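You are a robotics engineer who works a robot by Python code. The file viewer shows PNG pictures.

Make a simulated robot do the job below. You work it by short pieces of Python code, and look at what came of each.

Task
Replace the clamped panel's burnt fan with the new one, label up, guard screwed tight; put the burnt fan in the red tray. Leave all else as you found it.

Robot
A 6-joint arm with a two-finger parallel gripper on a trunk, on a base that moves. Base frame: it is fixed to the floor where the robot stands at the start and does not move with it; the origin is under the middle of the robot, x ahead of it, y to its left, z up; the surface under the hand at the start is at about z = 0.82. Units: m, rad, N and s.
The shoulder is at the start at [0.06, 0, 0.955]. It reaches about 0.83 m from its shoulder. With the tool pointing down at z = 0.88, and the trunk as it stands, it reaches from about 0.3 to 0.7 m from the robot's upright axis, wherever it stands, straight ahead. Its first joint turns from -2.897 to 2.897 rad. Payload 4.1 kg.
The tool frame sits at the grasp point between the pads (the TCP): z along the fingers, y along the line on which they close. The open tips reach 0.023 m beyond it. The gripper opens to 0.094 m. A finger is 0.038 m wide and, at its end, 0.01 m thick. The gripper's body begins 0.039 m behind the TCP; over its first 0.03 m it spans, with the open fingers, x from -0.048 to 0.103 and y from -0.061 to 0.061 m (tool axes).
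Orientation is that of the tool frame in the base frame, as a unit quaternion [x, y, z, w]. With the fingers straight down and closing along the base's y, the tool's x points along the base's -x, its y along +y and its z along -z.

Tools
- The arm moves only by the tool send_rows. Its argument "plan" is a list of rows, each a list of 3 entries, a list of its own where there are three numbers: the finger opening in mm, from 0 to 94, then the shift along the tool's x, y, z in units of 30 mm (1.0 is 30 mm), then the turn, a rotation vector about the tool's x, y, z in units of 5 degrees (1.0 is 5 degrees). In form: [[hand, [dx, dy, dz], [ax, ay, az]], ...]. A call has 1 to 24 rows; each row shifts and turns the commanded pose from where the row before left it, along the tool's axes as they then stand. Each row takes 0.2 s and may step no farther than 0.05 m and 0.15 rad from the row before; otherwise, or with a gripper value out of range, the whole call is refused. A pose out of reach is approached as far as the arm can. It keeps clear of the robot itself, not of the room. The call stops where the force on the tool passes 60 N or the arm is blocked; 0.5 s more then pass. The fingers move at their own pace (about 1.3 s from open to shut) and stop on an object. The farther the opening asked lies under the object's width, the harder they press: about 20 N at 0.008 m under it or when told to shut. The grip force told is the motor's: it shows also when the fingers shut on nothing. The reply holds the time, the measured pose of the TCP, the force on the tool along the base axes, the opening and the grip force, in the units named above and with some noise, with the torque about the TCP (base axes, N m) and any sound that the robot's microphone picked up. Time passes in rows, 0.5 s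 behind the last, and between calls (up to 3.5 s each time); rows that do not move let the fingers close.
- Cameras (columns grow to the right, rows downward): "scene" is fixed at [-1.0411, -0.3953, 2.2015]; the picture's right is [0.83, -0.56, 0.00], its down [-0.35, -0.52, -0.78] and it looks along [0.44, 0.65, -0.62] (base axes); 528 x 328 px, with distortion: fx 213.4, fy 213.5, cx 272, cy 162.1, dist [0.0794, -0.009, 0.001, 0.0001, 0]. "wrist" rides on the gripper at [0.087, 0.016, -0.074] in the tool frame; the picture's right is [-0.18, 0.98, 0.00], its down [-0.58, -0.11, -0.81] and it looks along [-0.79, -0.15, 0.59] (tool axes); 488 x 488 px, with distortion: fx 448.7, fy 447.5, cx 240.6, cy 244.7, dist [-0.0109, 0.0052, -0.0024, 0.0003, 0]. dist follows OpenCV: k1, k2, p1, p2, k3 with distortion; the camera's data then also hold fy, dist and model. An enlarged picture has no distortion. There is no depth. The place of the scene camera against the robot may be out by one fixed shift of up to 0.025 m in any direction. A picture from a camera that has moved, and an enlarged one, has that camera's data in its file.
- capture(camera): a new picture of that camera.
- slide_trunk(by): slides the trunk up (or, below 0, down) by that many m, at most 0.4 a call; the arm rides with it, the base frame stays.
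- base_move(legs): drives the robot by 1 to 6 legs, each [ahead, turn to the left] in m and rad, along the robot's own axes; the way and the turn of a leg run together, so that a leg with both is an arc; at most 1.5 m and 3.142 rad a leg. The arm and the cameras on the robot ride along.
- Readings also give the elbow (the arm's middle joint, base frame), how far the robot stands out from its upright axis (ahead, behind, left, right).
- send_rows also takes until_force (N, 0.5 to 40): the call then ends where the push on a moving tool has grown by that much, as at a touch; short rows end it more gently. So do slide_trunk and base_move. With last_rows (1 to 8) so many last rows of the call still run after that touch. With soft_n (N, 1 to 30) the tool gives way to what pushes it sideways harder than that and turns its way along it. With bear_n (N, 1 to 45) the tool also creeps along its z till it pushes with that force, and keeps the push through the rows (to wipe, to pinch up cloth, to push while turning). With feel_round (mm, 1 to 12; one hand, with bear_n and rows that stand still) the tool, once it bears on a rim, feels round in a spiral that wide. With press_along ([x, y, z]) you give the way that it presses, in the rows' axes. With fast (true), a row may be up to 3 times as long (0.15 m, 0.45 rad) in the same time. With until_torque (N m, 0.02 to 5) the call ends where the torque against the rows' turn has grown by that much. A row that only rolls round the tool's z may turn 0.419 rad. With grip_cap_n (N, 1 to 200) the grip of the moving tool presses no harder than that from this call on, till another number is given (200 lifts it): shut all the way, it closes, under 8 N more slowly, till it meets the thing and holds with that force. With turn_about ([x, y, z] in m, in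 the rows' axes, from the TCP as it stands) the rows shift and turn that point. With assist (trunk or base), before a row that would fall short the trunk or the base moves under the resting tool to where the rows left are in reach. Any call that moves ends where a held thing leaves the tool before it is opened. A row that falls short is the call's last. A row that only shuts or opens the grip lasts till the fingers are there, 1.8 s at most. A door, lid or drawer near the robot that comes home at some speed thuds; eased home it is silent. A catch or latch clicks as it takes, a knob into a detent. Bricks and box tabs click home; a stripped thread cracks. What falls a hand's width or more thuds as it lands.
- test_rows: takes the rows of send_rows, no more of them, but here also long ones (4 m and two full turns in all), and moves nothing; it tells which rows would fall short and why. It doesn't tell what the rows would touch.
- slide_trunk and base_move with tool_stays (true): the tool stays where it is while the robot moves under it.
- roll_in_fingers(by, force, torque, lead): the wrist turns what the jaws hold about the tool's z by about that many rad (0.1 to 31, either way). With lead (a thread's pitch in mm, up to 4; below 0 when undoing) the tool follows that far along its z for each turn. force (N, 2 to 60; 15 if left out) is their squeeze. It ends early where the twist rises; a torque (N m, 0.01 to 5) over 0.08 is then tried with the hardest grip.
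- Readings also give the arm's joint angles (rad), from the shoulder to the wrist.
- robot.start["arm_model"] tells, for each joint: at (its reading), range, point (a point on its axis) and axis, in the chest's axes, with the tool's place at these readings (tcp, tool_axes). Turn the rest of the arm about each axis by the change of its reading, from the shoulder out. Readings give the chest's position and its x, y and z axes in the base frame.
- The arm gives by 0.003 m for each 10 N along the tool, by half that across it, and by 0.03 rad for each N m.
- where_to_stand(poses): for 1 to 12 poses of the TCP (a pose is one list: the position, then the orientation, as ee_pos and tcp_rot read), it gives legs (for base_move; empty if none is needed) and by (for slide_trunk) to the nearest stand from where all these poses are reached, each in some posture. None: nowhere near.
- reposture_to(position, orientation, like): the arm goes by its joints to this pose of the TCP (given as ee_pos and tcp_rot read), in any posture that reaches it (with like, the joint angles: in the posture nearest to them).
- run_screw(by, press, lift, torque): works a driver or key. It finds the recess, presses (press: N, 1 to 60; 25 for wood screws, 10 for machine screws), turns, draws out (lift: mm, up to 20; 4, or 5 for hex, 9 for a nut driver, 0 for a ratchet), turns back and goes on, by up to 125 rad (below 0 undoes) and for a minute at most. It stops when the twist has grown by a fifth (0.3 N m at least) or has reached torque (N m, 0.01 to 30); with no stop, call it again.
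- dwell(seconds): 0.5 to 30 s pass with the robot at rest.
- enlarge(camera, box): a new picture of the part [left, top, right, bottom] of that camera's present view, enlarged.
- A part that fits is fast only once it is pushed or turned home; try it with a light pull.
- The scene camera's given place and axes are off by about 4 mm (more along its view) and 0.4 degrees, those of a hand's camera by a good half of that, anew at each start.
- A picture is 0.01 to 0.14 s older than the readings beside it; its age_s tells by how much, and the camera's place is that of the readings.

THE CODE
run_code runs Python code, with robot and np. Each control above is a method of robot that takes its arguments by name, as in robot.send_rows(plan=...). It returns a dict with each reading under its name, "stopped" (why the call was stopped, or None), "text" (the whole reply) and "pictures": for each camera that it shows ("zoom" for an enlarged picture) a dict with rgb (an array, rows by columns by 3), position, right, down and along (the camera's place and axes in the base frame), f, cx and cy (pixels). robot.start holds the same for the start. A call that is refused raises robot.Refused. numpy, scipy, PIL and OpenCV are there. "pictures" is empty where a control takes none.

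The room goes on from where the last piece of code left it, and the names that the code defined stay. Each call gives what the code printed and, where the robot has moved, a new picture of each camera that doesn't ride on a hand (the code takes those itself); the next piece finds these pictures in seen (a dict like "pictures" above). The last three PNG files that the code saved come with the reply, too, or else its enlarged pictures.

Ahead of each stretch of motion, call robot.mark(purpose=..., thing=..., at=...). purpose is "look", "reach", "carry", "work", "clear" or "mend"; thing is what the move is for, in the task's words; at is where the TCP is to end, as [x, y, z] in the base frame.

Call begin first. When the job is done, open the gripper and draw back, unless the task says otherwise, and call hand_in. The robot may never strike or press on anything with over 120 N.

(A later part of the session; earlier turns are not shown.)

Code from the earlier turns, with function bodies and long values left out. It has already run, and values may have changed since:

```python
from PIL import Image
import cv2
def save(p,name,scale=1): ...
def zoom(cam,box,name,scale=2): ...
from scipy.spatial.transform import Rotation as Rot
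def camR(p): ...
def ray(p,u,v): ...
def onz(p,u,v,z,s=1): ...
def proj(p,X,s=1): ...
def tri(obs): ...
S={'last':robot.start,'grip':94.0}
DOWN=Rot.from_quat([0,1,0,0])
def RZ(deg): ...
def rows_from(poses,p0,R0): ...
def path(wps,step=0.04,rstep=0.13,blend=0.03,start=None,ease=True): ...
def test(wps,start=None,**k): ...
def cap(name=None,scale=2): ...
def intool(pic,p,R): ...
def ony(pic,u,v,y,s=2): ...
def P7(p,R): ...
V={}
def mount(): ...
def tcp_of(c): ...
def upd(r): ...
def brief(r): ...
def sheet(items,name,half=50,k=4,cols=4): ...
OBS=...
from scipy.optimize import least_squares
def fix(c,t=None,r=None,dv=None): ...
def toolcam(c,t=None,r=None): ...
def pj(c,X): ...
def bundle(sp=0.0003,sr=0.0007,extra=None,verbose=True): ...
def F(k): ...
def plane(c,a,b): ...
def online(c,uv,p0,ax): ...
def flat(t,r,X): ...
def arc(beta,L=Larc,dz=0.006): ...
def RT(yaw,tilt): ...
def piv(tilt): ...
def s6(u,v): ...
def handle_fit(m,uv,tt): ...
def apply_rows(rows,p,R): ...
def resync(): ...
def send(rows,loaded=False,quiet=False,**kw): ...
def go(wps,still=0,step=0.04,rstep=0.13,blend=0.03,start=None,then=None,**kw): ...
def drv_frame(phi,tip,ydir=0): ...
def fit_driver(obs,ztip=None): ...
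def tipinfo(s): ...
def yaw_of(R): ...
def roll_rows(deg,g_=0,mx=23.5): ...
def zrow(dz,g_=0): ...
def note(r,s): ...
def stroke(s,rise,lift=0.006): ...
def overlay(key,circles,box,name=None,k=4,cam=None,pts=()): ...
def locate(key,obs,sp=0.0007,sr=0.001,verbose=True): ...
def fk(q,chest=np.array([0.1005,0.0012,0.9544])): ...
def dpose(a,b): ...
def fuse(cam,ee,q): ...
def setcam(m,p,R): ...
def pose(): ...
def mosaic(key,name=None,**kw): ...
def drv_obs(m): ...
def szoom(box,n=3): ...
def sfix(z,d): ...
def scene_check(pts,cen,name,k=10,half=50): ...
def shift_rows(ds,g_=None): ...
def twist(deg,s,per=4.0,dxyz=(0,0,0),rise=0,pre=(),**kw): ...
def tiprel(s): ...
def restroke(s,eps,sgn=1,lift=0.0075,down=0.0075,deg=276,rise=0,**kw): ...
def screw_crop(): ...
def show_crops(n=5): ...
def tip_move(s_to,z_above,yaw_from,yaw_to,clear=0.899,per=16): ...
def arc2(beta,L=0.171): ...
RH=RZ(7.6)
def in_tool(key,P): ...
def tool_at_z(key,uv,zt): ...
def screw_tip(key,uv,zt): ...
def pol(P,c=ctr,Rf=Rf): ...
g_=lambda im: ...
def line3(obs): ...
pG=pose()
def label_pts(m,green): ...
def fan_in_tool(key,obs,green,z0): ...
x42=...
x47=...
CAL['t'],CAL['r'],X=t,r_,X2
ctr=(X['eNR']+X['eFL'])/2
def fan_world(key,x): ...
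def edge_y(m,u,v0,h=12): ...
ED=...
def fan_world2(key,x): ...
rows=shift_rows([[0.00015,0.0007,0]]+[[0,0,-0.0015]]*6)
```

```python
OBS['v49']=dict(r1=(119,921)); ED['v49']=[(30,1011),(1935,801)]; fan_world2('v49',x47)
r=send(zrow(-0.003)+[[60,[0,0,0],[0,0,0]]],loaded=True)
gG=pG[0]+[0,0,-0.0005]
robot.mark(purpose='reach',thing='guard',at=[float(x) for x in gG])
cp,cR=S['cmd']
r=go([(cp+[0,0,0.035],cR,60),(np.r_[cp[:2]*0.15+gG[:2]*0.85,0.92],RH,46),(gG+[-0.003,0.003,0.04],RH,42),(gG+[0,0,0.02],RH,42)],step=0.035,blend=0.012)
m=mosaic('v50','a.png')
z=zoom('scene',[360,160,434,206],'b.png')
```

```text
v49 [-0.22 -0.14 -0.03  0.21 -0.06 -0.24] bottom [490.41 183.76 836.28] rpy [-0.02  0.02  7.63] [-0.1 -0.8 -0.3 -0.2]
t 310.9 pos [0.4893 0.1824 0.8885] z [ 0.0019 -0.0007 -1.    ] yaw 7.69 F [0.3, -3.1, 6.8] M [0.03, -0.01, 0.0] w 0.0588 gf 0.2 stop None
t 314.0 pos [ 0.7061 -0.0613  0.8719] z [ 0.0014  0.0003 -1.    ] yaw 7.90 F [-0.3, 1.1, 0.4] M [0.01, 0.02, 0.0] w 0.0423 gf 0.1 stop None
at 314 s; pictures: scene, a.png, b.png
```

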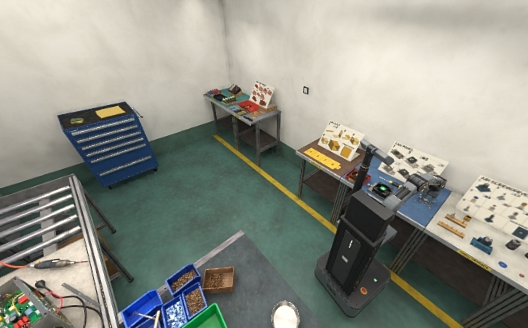

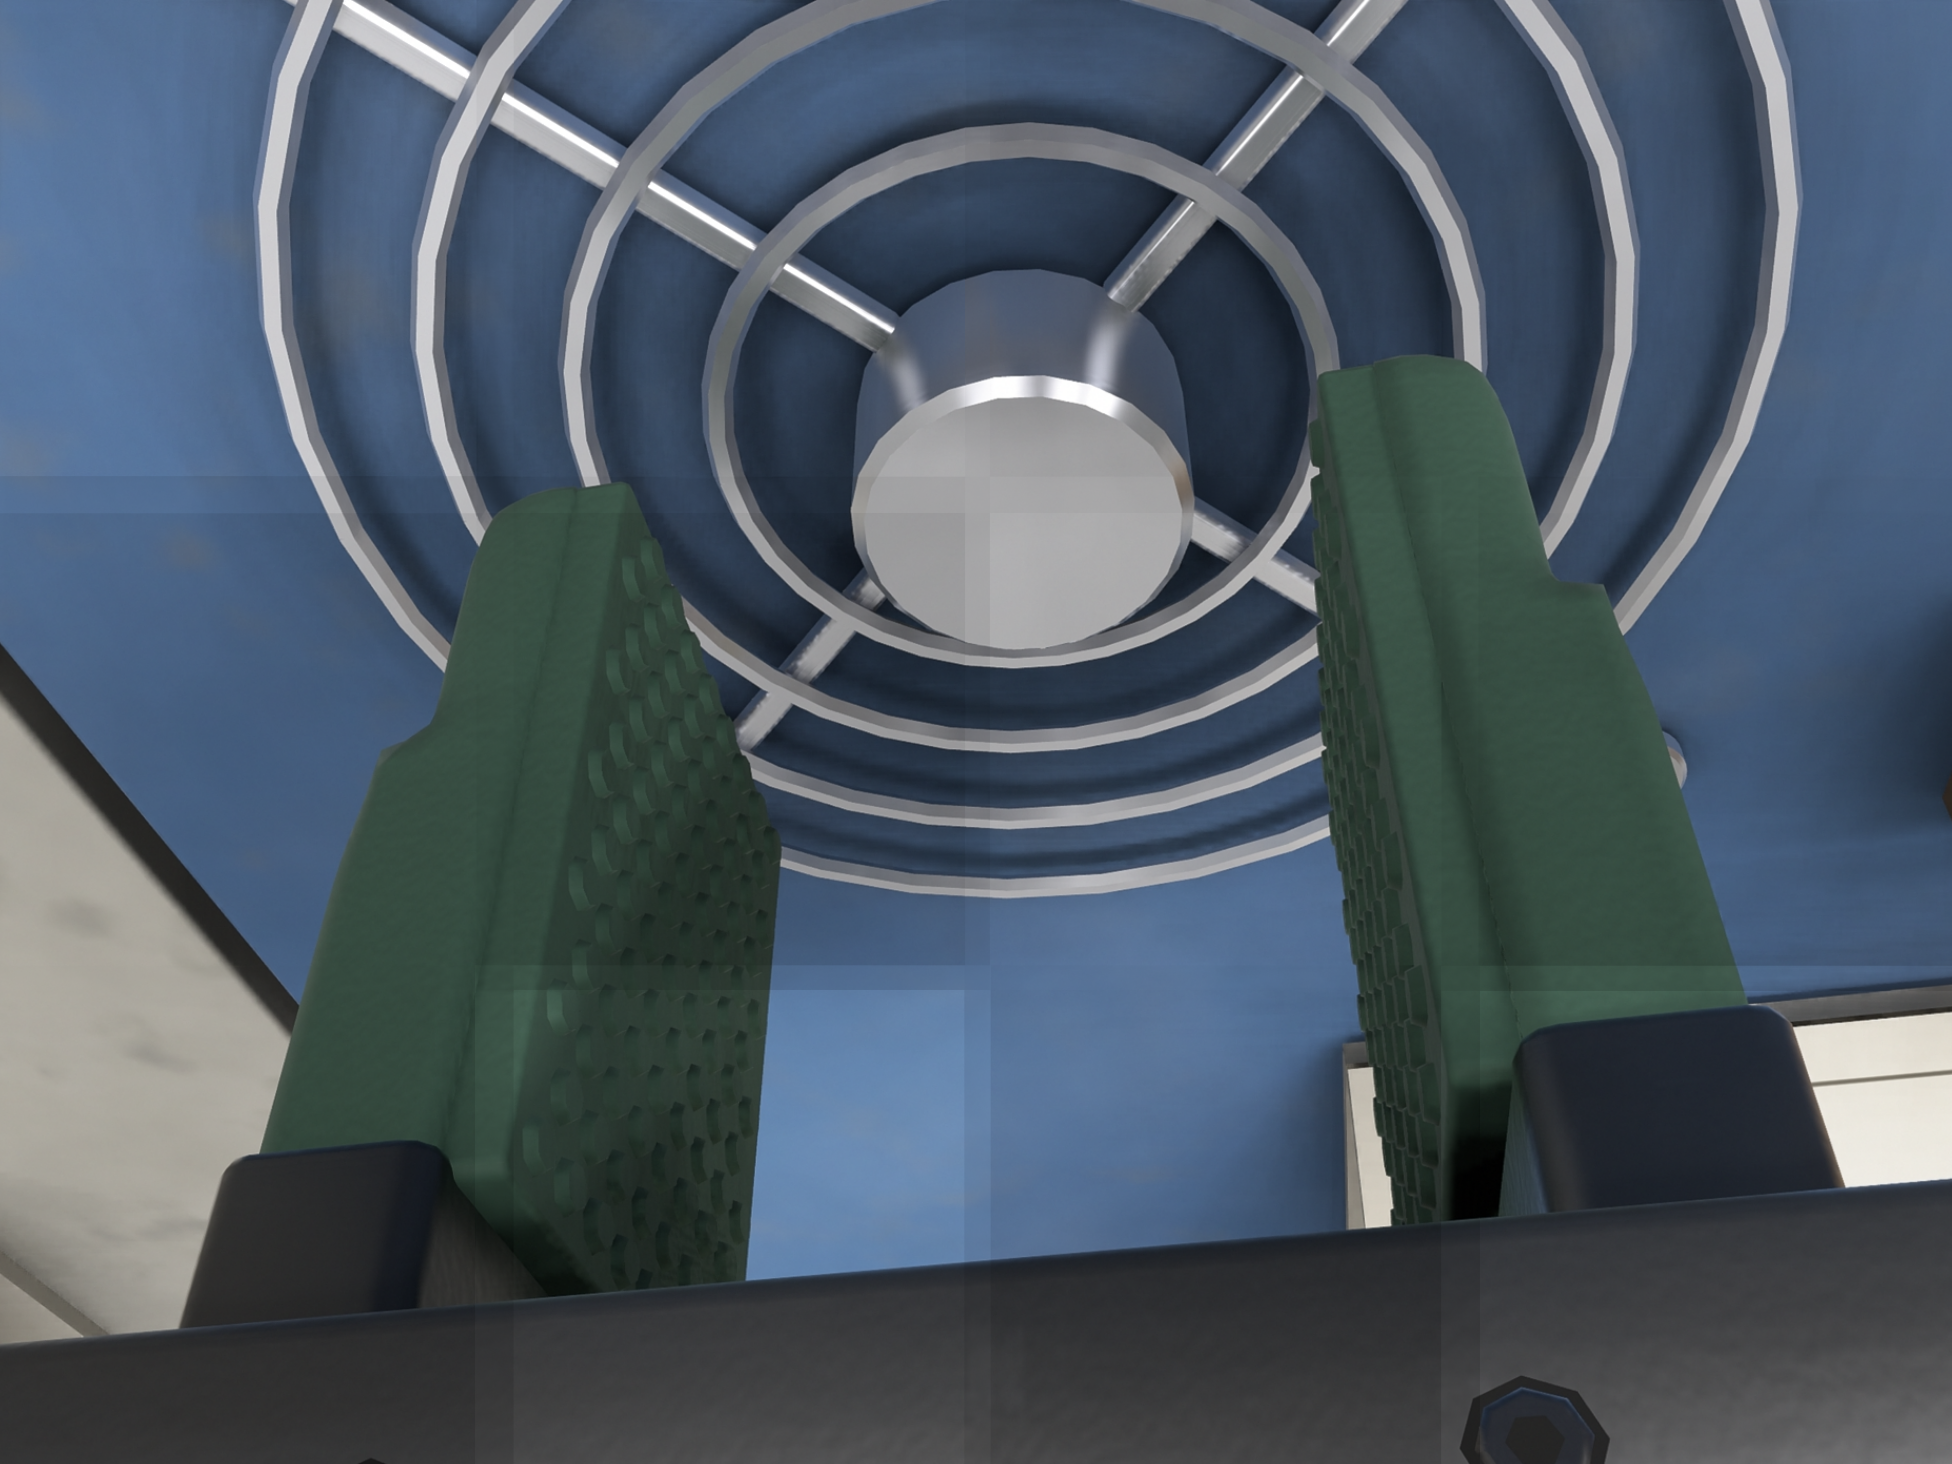

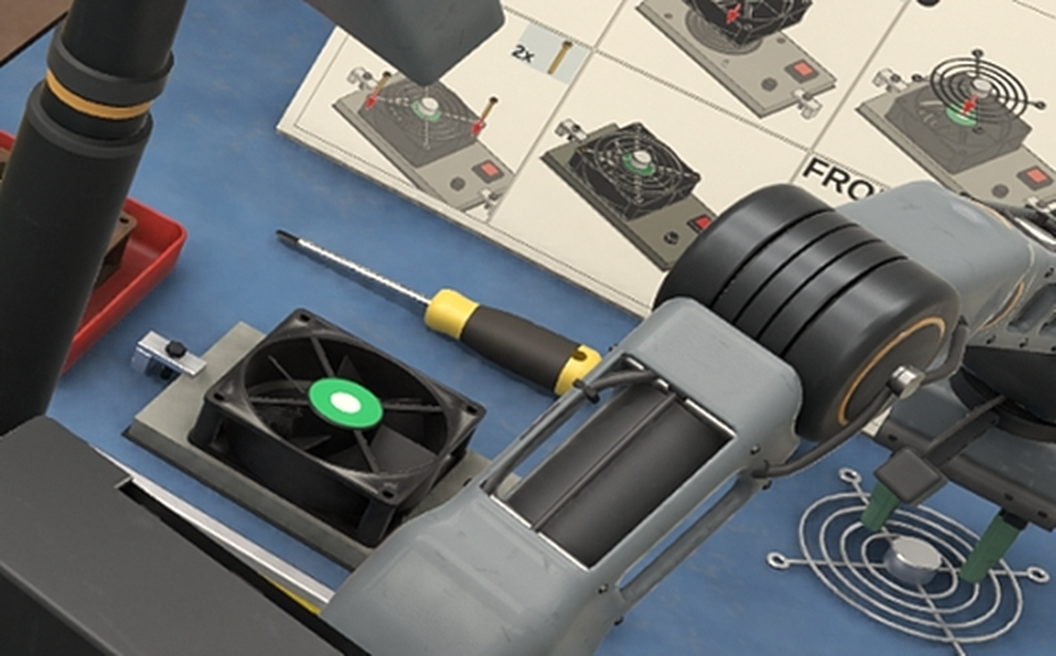

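```python
kT=tool_at_z('v50',(1024,529),0.0359); print(kT)
r=send([[40,[kT[0]/0.03,kT[1]/0.03,0.008/0.03],[0,0,0.3/5]],[36,[0,0,0.009/0.03],[0,0,0]],[34,[0,0,0.0038/0.03],[0,0,0]],[0,[0,0,0],[0,0,0]]])
pG2=pose(); hov=np.r_[ctr[:2],pG2[0][2]+0.054+0.003]
robot.mark(purpose='carry',thing='guard',at=[float(x) for x in hov-[0,0,0.003]])
cp,cR=S['cmd']
r=go([(cp+[0,0,0.045],RH),(np.r_[cp[:2]*0.85+hov[:2]*0.15,0.928],RH),(hov+[0.008,-0.009,0.02],RH),(hov,RH)],step=0.03,blend=0.012)
m=mosaic('v51','a.png')
```

```text
[-0.0011  0.0011  0.0359]
t 315.3 pos [ 0.7068 -0.0607  0.85  ] z [ 0.0006 -0.0009 -1.    ] yaw 7.34 F [-0.5, -0.1, 0.7] M [-0.01, 0.03, -0.03] w 0.0246 gf 20.4 stop None
t 318.7 pos [0.4904 0.1848 0.9075] z [ 0.0005 -0.0011 -1.    ] yaw 7.42 F [0.3, -0.2, -0.3] M [-0.01, 0.03, 0.01] w 0.0246 gf 20.2 stop None
at 319 s; pictures: scene, a.png
```

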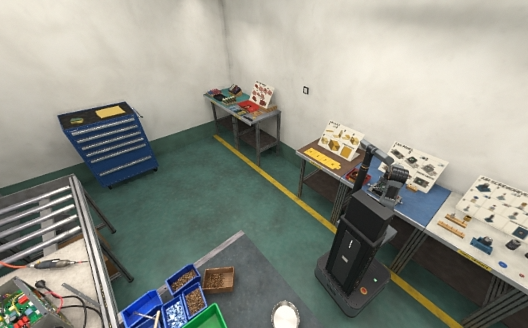

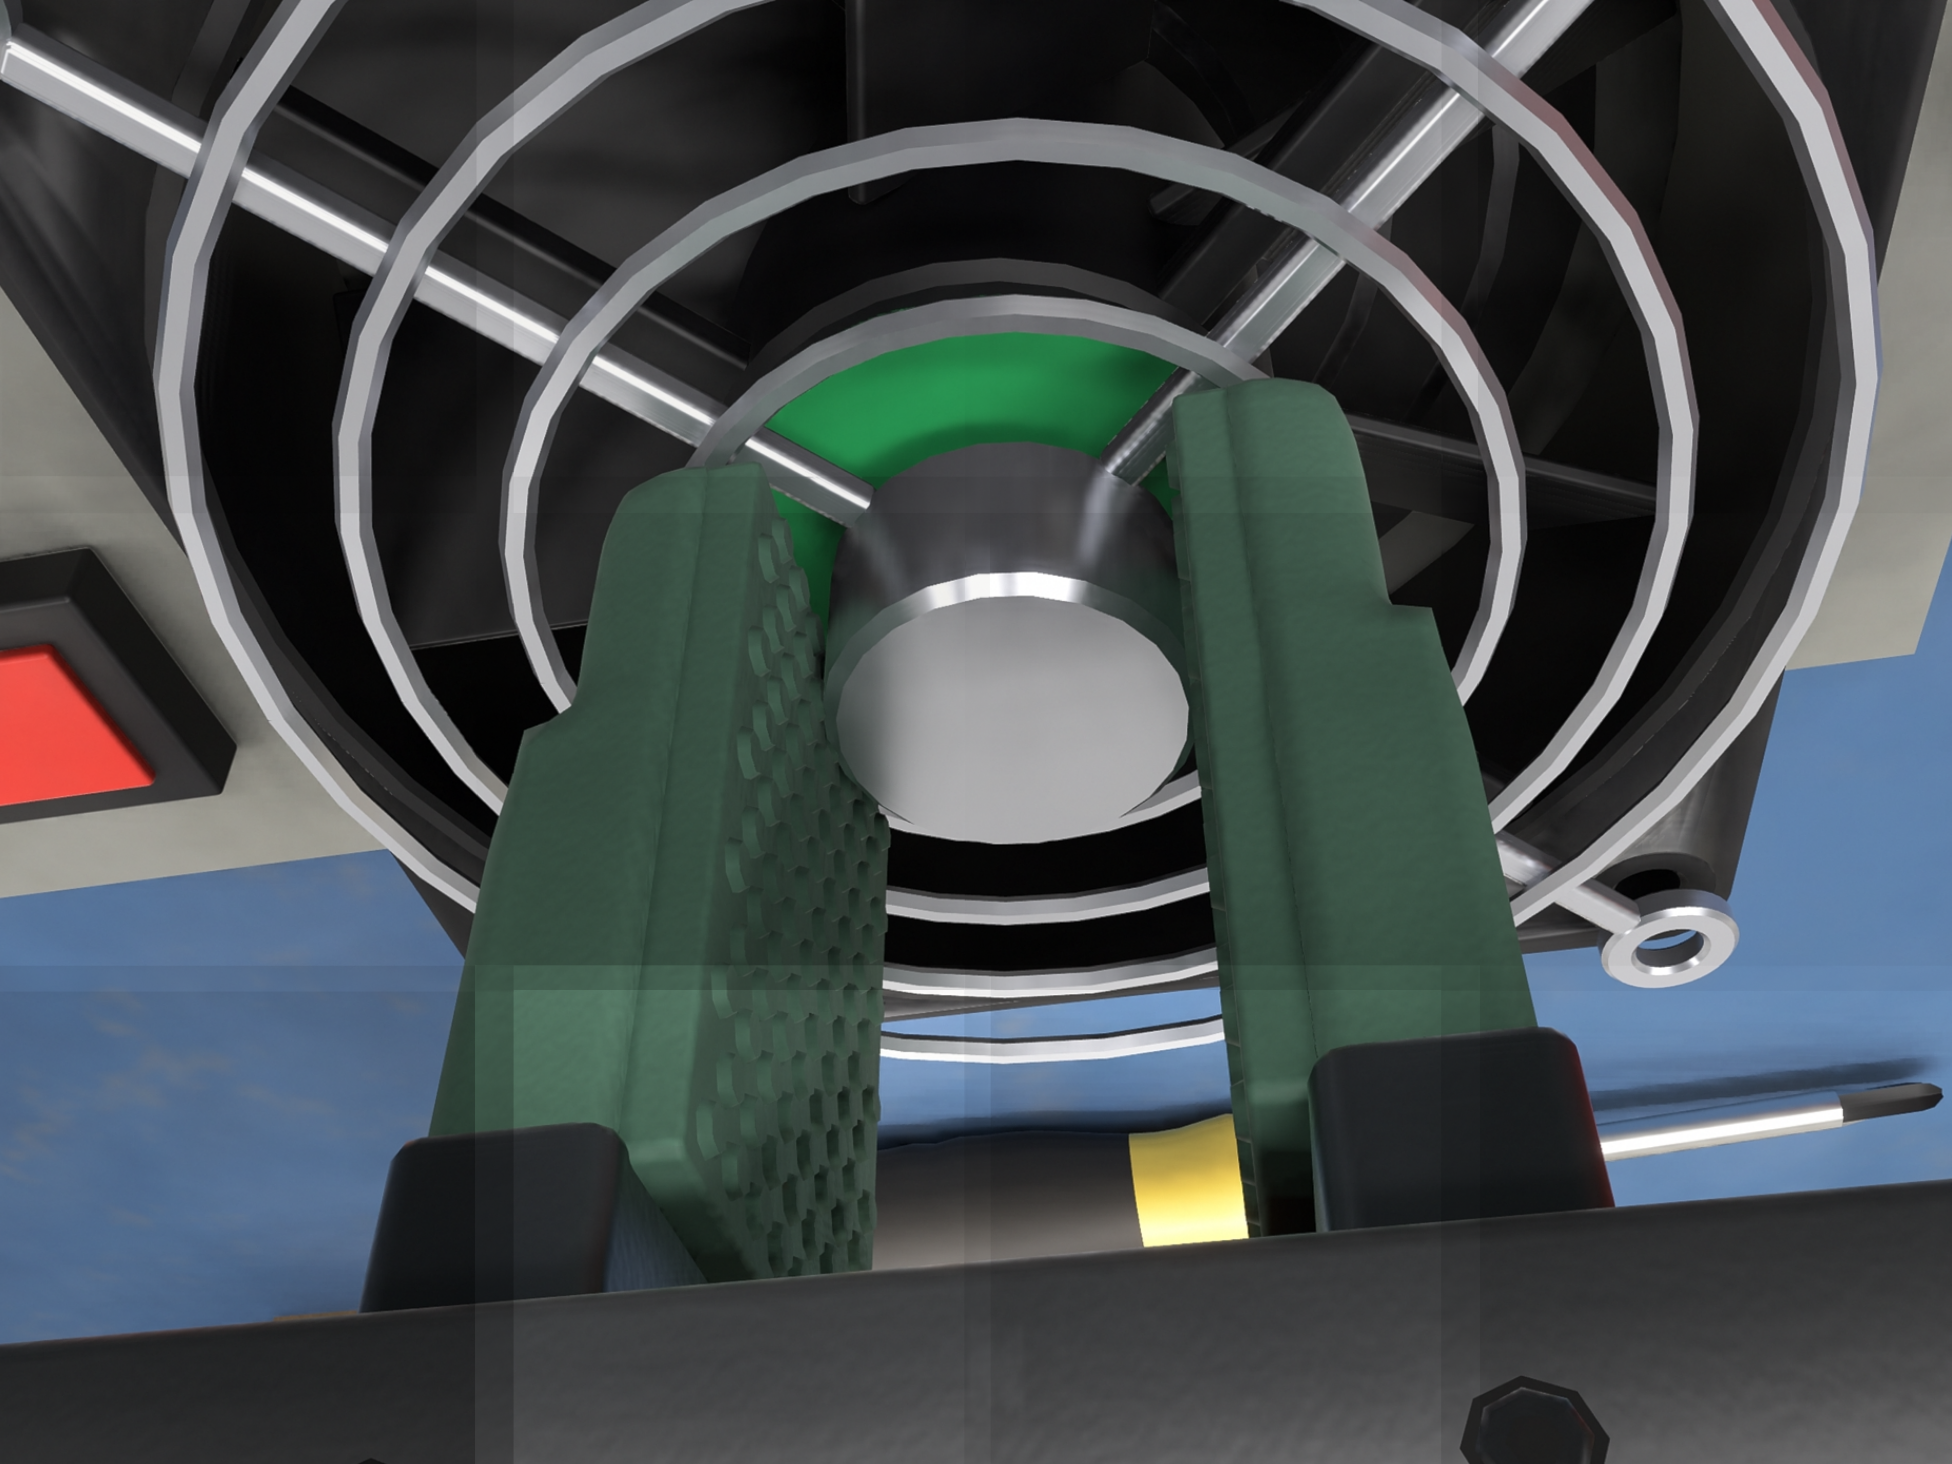

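```python
Image.fromarray(V['v51']['rgb']).save('a.png')
sheet([('v51','r1',156,783),('v51','r0',50,645),('v51','pFL',1914,653),('v51','eye',1670,948),('v51','hole',1648,882),('v51','knob',1013,718)],'b.png',half=70,k=3,cols=3)
c=F('v51')
for n in ['r1','r0','pFL','eFL','sB','eNR','sA']: print(n,pj(c,X[n]))
print(tcp_of(V['v51'])[0], V['v51'].get('dv'))
print([ (o) for o in OBS[-20:]] if isinstance(OBS,list) else list(OBS.keys()))
```

```text
r1 [157.1805 782.8019]
r0 [ 53.5046 645.0652]
pFL [1912.8563  655.1174]
eFL [1646.7912  920.2605]
sB [ 562.8874 1070.267 ]
eNR [-120.1166  -29.9064]
sA [1934.9651 -438.6188]
[0.4904 0.1848 0.9075] None
['v1', 'v2', 'v3', 'v4', 'v14', 'v15', 'v16', 'v18', 'v17', 'v21', 'v19', 'v20', 'v5', 'v9', 'v23', 'v24', 'v25', 'v27', 'v30', 'v34', 'v36', 'v38', 'v44', 'v40', 'v42', 'v47', 'v41', 'v48', 'v49']
at 319 s; pictures: a.png, b.png
```

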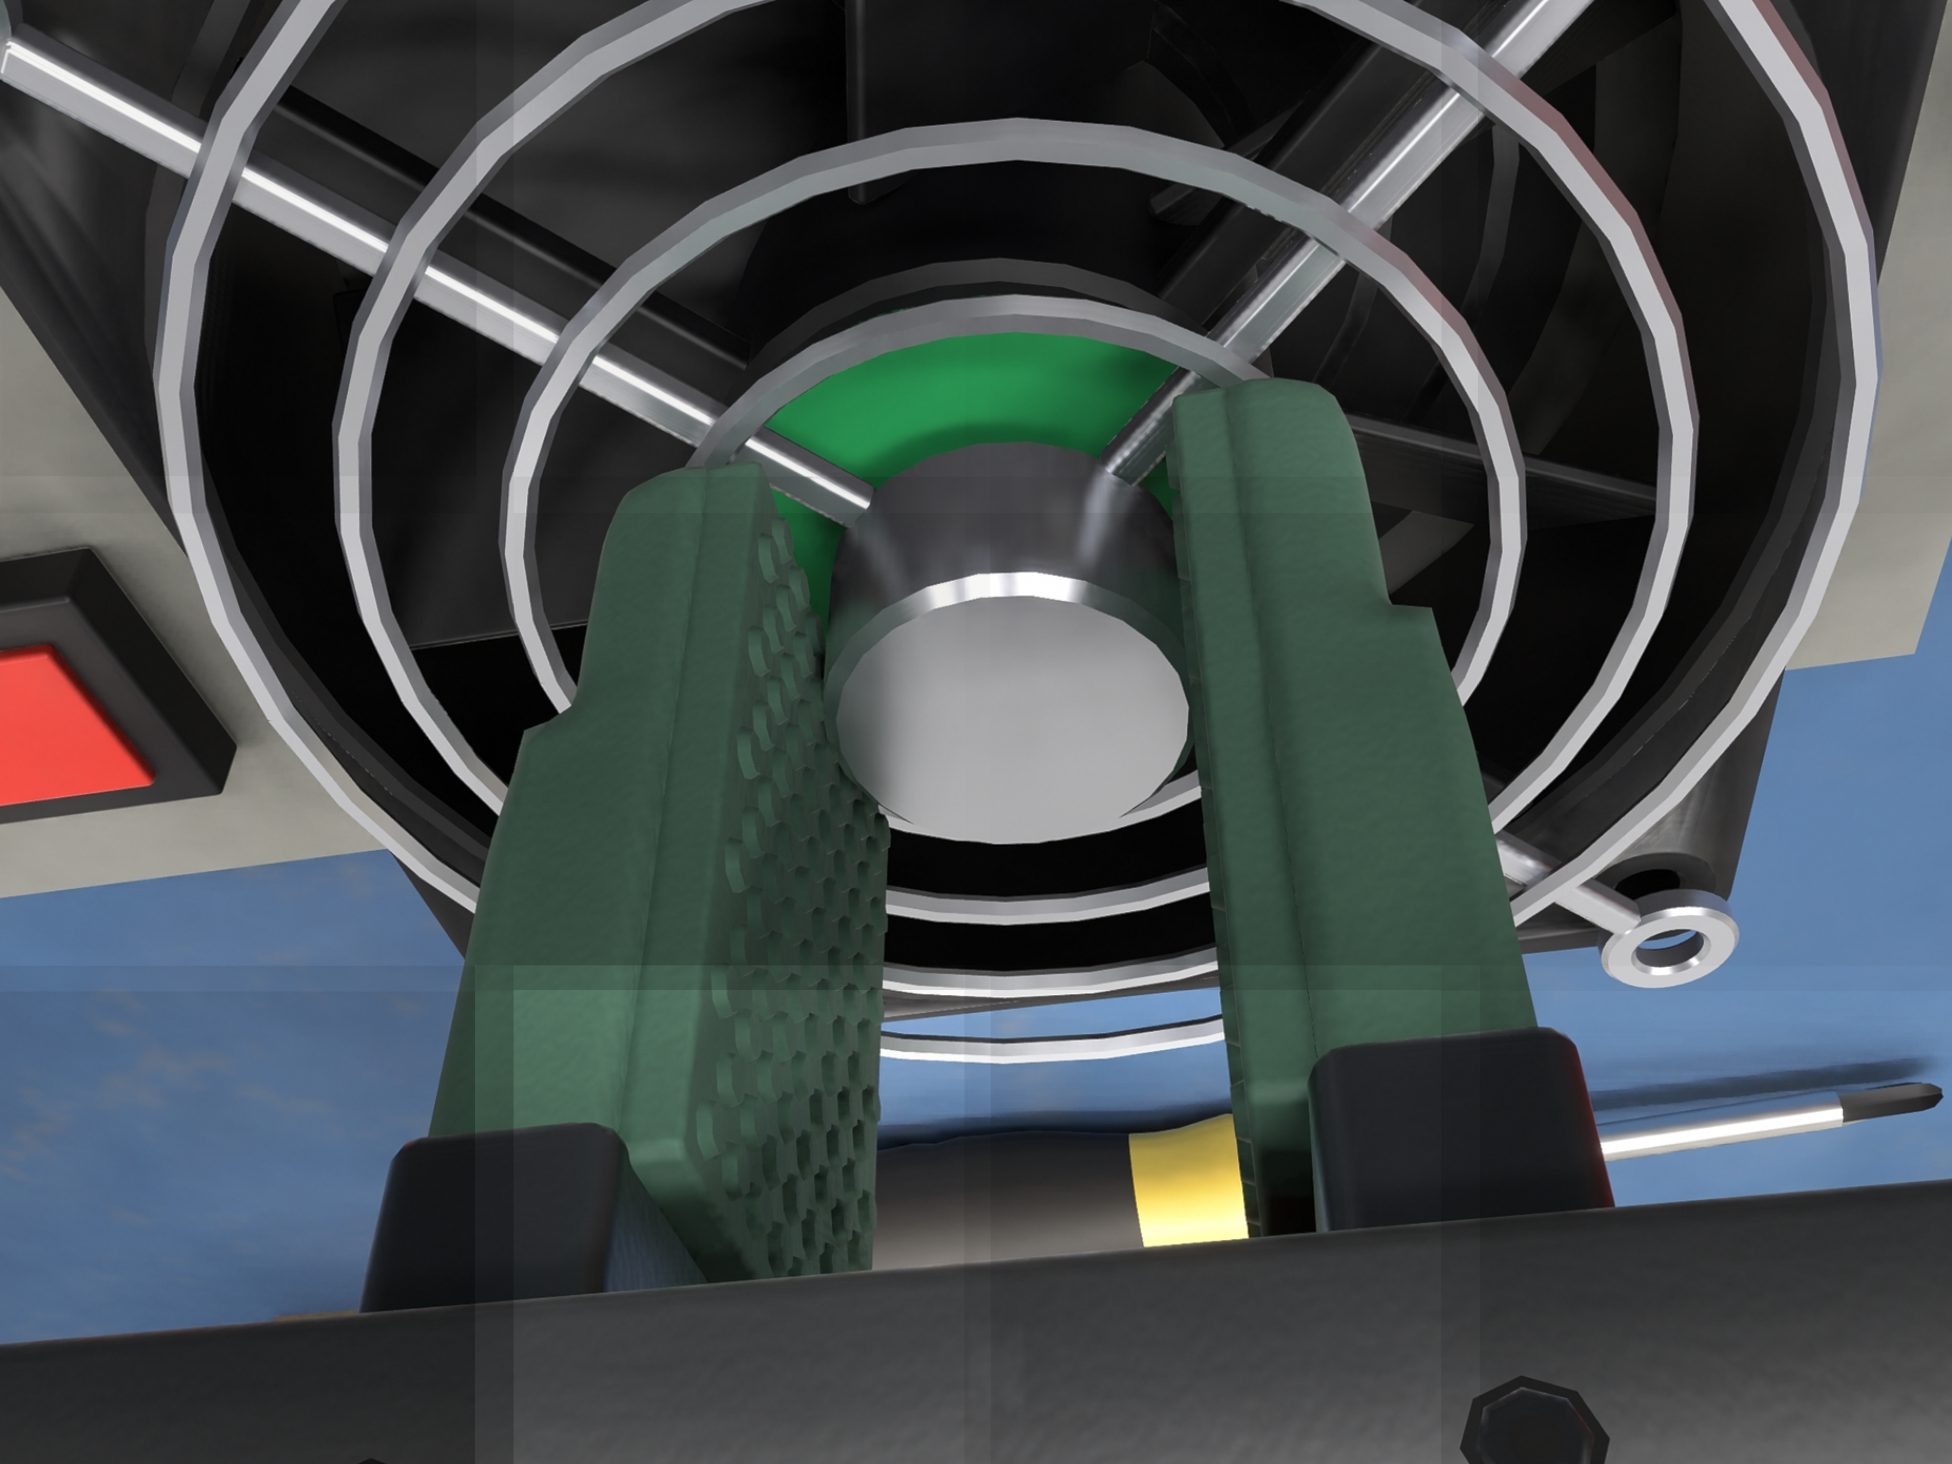

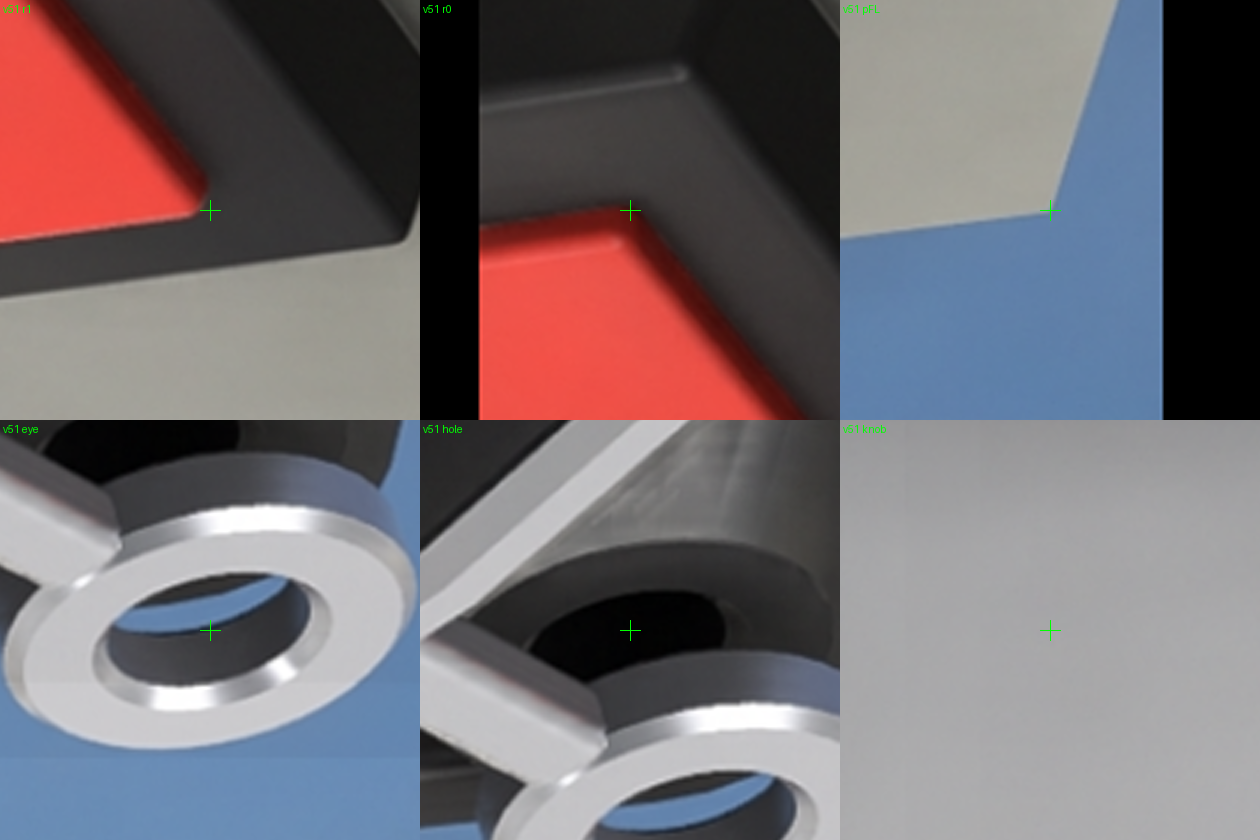

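```python
c=locate('v51',[('r1',(156,783)),('r0',(50,645)),('pFL',(1914,654))],sp=0.0005,sr=0.0008)
p,R=tcp_of(V['v51']); dz=p[2]+V['v51']['dv'][2]-0.904
print('dz',dz)
print('fan hole FL',onz(c,1648,886,0.874))
print('eye',onz(c,1670,951,0.877+dz),'knob',onz(c,1013,718,0.890+dz))
# ring points (top-face centre lines)
rings={0:[(305,0),(222,135),(178,310),(177,400),(192,560),(280,720),(440,880),(1000,1055),(1540,905),(1745,720),(1850,480),(1862,300),(1810,130),(1740,20)],
1:[(610,52),(470,168),(378,305),(348,440),(362,620),(450,770),(1000,991),(1570,760),(1668,570),(1682,410),(1618,235),(1460,60)],
2:[(1016,141),(810,178),(650,272),(545,410),(515,540),(550,690),(1003,916),(1485,640),(1512,510),(1460,330),(1300,198)],
3:[(1016,316),(860,345),(745,417),(1200,353),(1003,835)]}
def ringres(q):
    cen=q[:3]; Rg=Rot.from_rotvec([q[3],q[4],0]); n=Rg.apply([0,0,1]); out=[]
    for k_,pts in rings.items():
        for uv in pts:
            a=np.array(c['position']); b=onz(c,*uv,0.88)-a; P=a+b*((cen-a)@n)/(b@n)
            out.append((np.linalg.norm(P-cen)-q[5+k_])*1e3)
    out.append((cen[2]-(0.8793+dz))*1e3*3)
    return out
s=least_squares(ringres,[0.49,0.184,0.883,0,0,0.057,0.045,0.033,0.021],x_scale=1e-3)
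print(s.x.round(4),np.round(s.fun,2))
```

```text
v51 pose correction [ 0.28  0.06 -0.23  0.25 -0.08 -0.28] res [-0.9 -0.1  1.  -0.1 -0.1  0.3]
dz 0.0032873421575504436
fan hole FL [0.534  0.2424 0.874 ]
eye [0.5357 0.2434 0.8803] knob [0.4896 0.185  0.8933]
[ 0.4902  0.1849  0.8826 -0.0016  0.0039  0.0566  0.046   0.035   0.0241] [ 0.37  0.27 -0.17 -0.43  0.4  -0.06 -0.17 -0.14  0.31  0.46 -0.12 -0.01
 -0.26 -0.44 -0.25 -0.26 -0.06 -0.27  0.51  0.74 -0.13  0.47 -0.17 -0.17
 -0.4  -0.01  0.14  0.08 -0.16 -0.33 -0.26  0.14 -0.27 -0.43 -0.11  0.64
  0.57 -0.   -0.   -0.01  0.23 -0.21  0.01]
at 319 s; pictures: none, as the robot has not moved
```

```python
eFL=np.array([0.5353,0.2421,0.874])
im1=overlay('v51',[(eFL,0.0028,(255,0,0)),(eFL,0.0058,(255,0,0)),((0.5357,0.2434,0.8803),0.0030,(0,255,0)),((0.5357,0.2434,0.8803),0.0053,(0,255,0))],[1580,830,1760,1000],k=6)
Image.fromarray(im1).save('a.png')
# spokes: both edges
zc=0.8755+dz
for nm,a,b in [('NR',((22,42),(5,73)),((872,487),(850,525))),('NR2',((205,129),(198,182)),((720,412),(698,444))),('A',((1533,0),(1592,0)),((1100,458),(1135,482)))]:
    P=[(onz(c,*e[0],zc)+onz(c,*e[1],zc))/2 for e in (a,b)]
    d=P[0]-P[1]; print(nm,np.round(P,4),np.degrees(np.arctan2(d[1],d[0])), np.degrees(np.arctan2(P[0][1]-0.1849,P[0][0]-0.4901)))
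im=V['v51']['rgb'].copy()
for yaw,col in [(7.0,(255,0,0)),(7.6,(0,255,0))]:
  for k_ in range(4):
    a=np.radians(yaw+45+90*k_)
    for t in np.linspace(0.0125,0.07,40):
        q=pj(c,np.array([0.4901+t*np.cos(a),0.1849+t*np.sin(a),zc])); cv2.circle(im,(int(q[0]),int(q[1])),2,col,-1)
Image.fromarray(im[:1000]).save('b.png')
```

```text
NR [[0.4494 0.1306 0.8788]
 [0.483  0.1748 0.8788]] -127.20726395573708 -126.85607080522401
NR2 [[0.4556 0.1389 0.8788]
 [0.476  0.1653 0.8788]] -127.63757206343818 -126.87401024686318
A [[0.451  0.2164 0.8788]
 [0.4808 0.1927 0.8788]] 141.52523122842774 141.1703241629364
at 319 s; pictures: a.png, b.png
```

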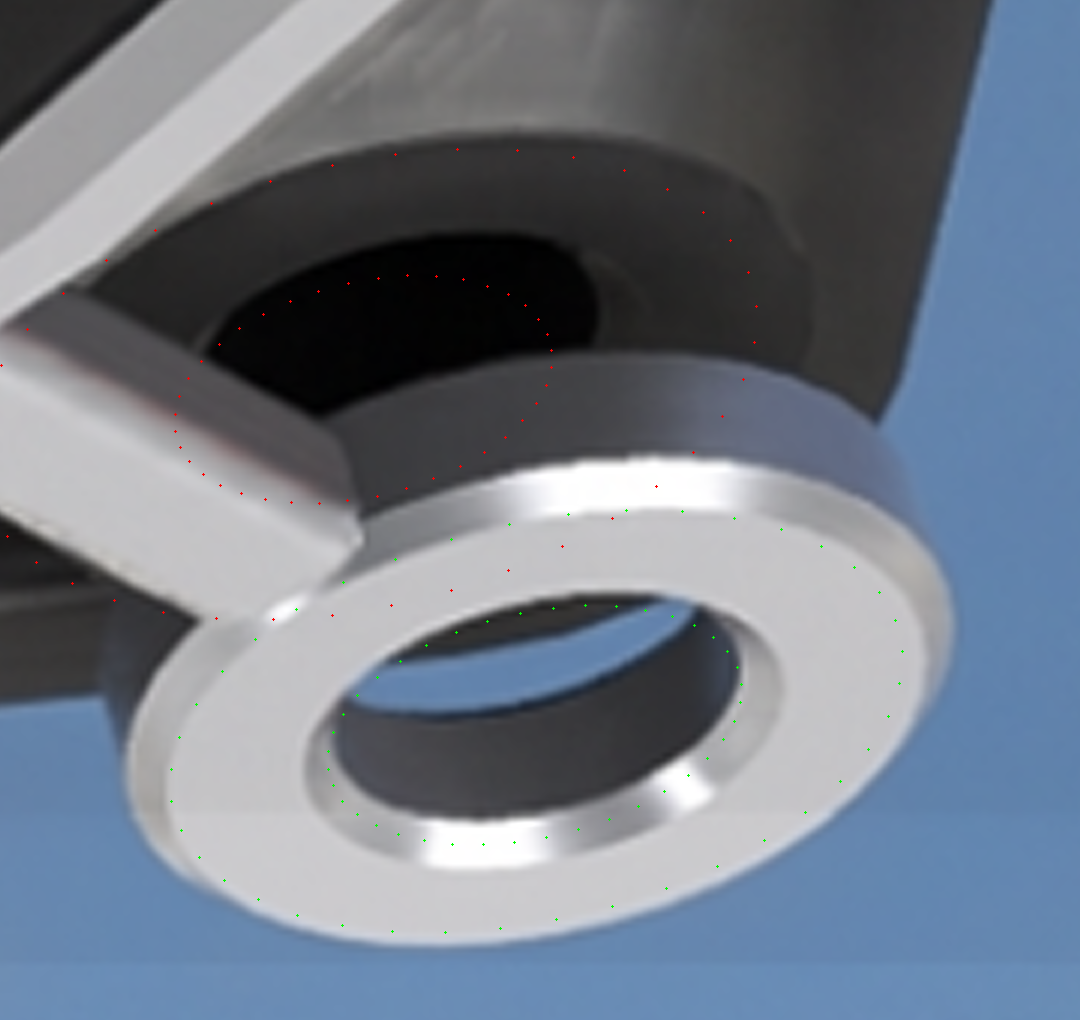

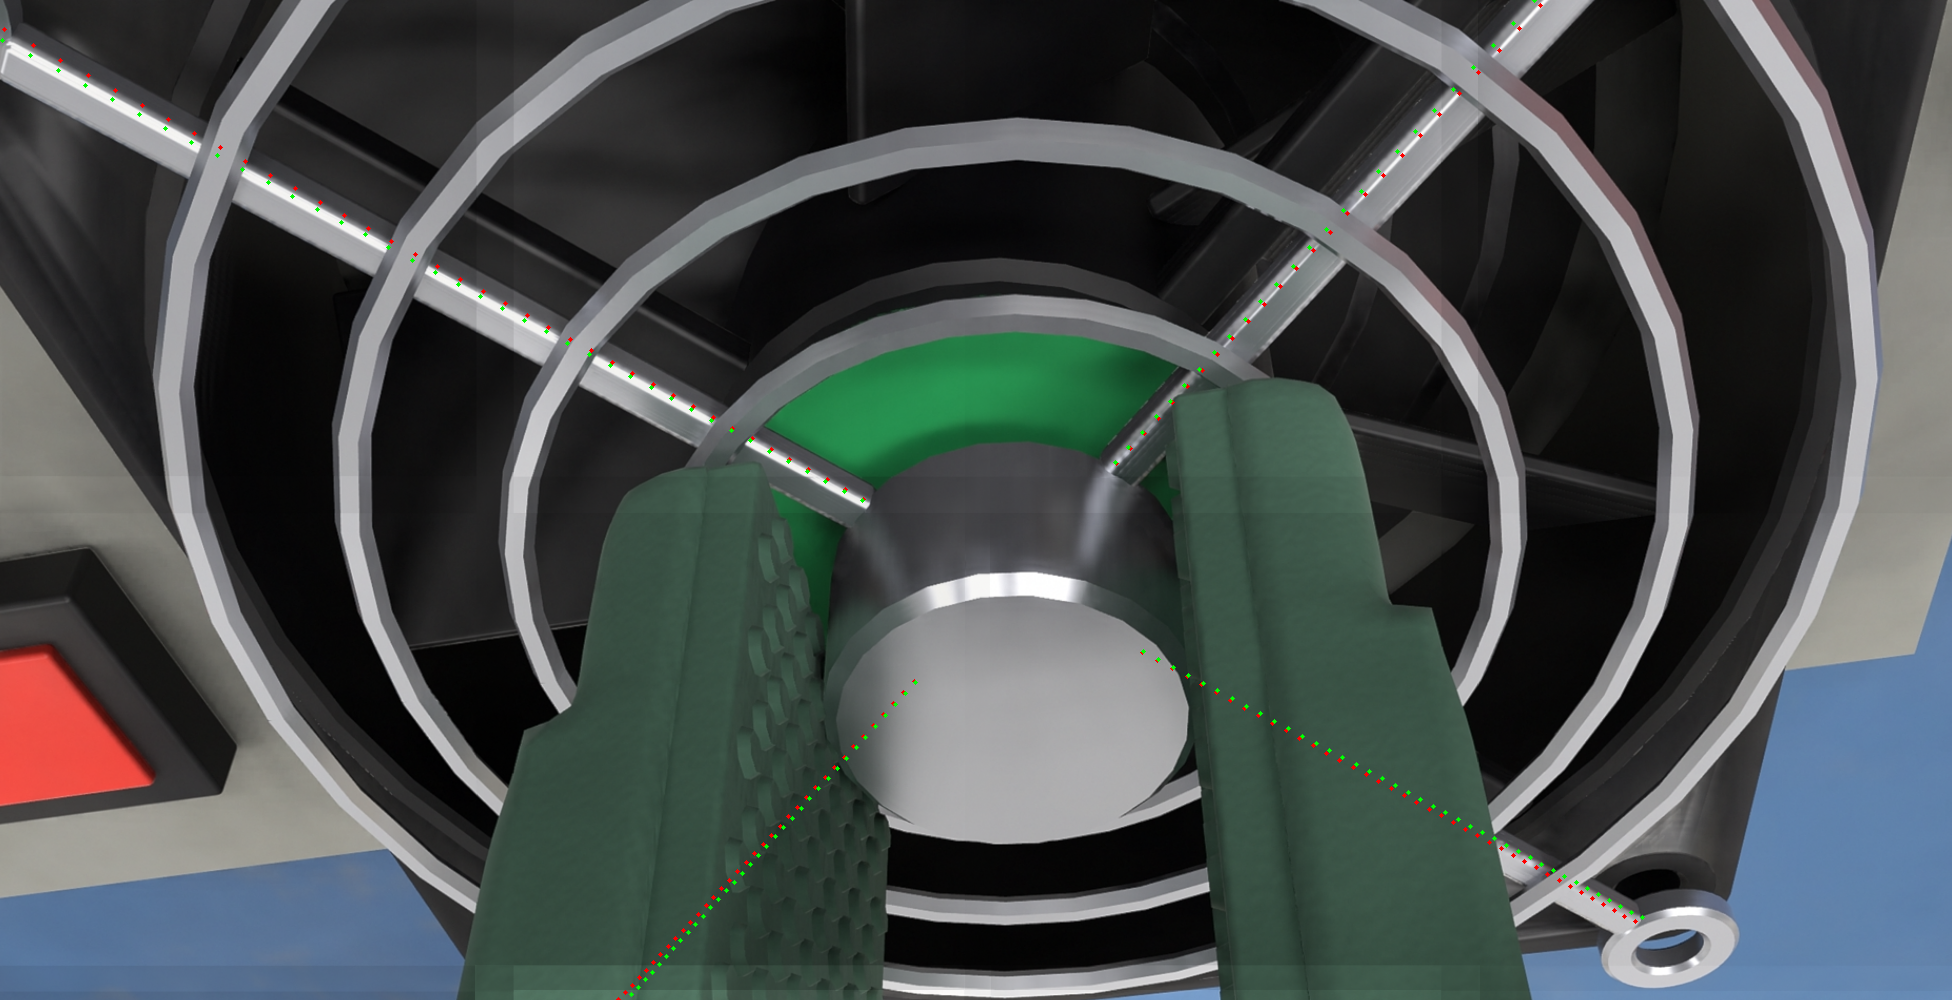

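```python
robot.mark(purpose='carry',thing='guard',at=[0.4904,0.1832,0.904])
cp,cR=S['cmd']; Rn=Rot.from_euler('z',0.45,degrees=True)*cR
seq=[(cp+[0,-0.0012,-0.0012],Rn,0),(cp+[0,-0.0014,-0.0024],Rn,0),(cp+[0,-0.0014,-0.0034],Rn,0)]
r=send(rows_from(seq,cp,cR),loaded=True,until_force=3)
m=mosaic('v52','a.png'); print(pose()[0],yaw_of(pose()[1]))
```

```text
t 319.6 pos [0.4905 0.1825 0.9044] z [ 0.0008 -0.001  -1.    ] yaw 7.83 F [0.1, 1.2, -1.1] M [0.01, 0.02, 0.01] w 0.0246 gf 20.4 stop None
[0.4905 0.1825 0.9044] 7.826316209568836
at 320 s; pictures: scene, a.png
```

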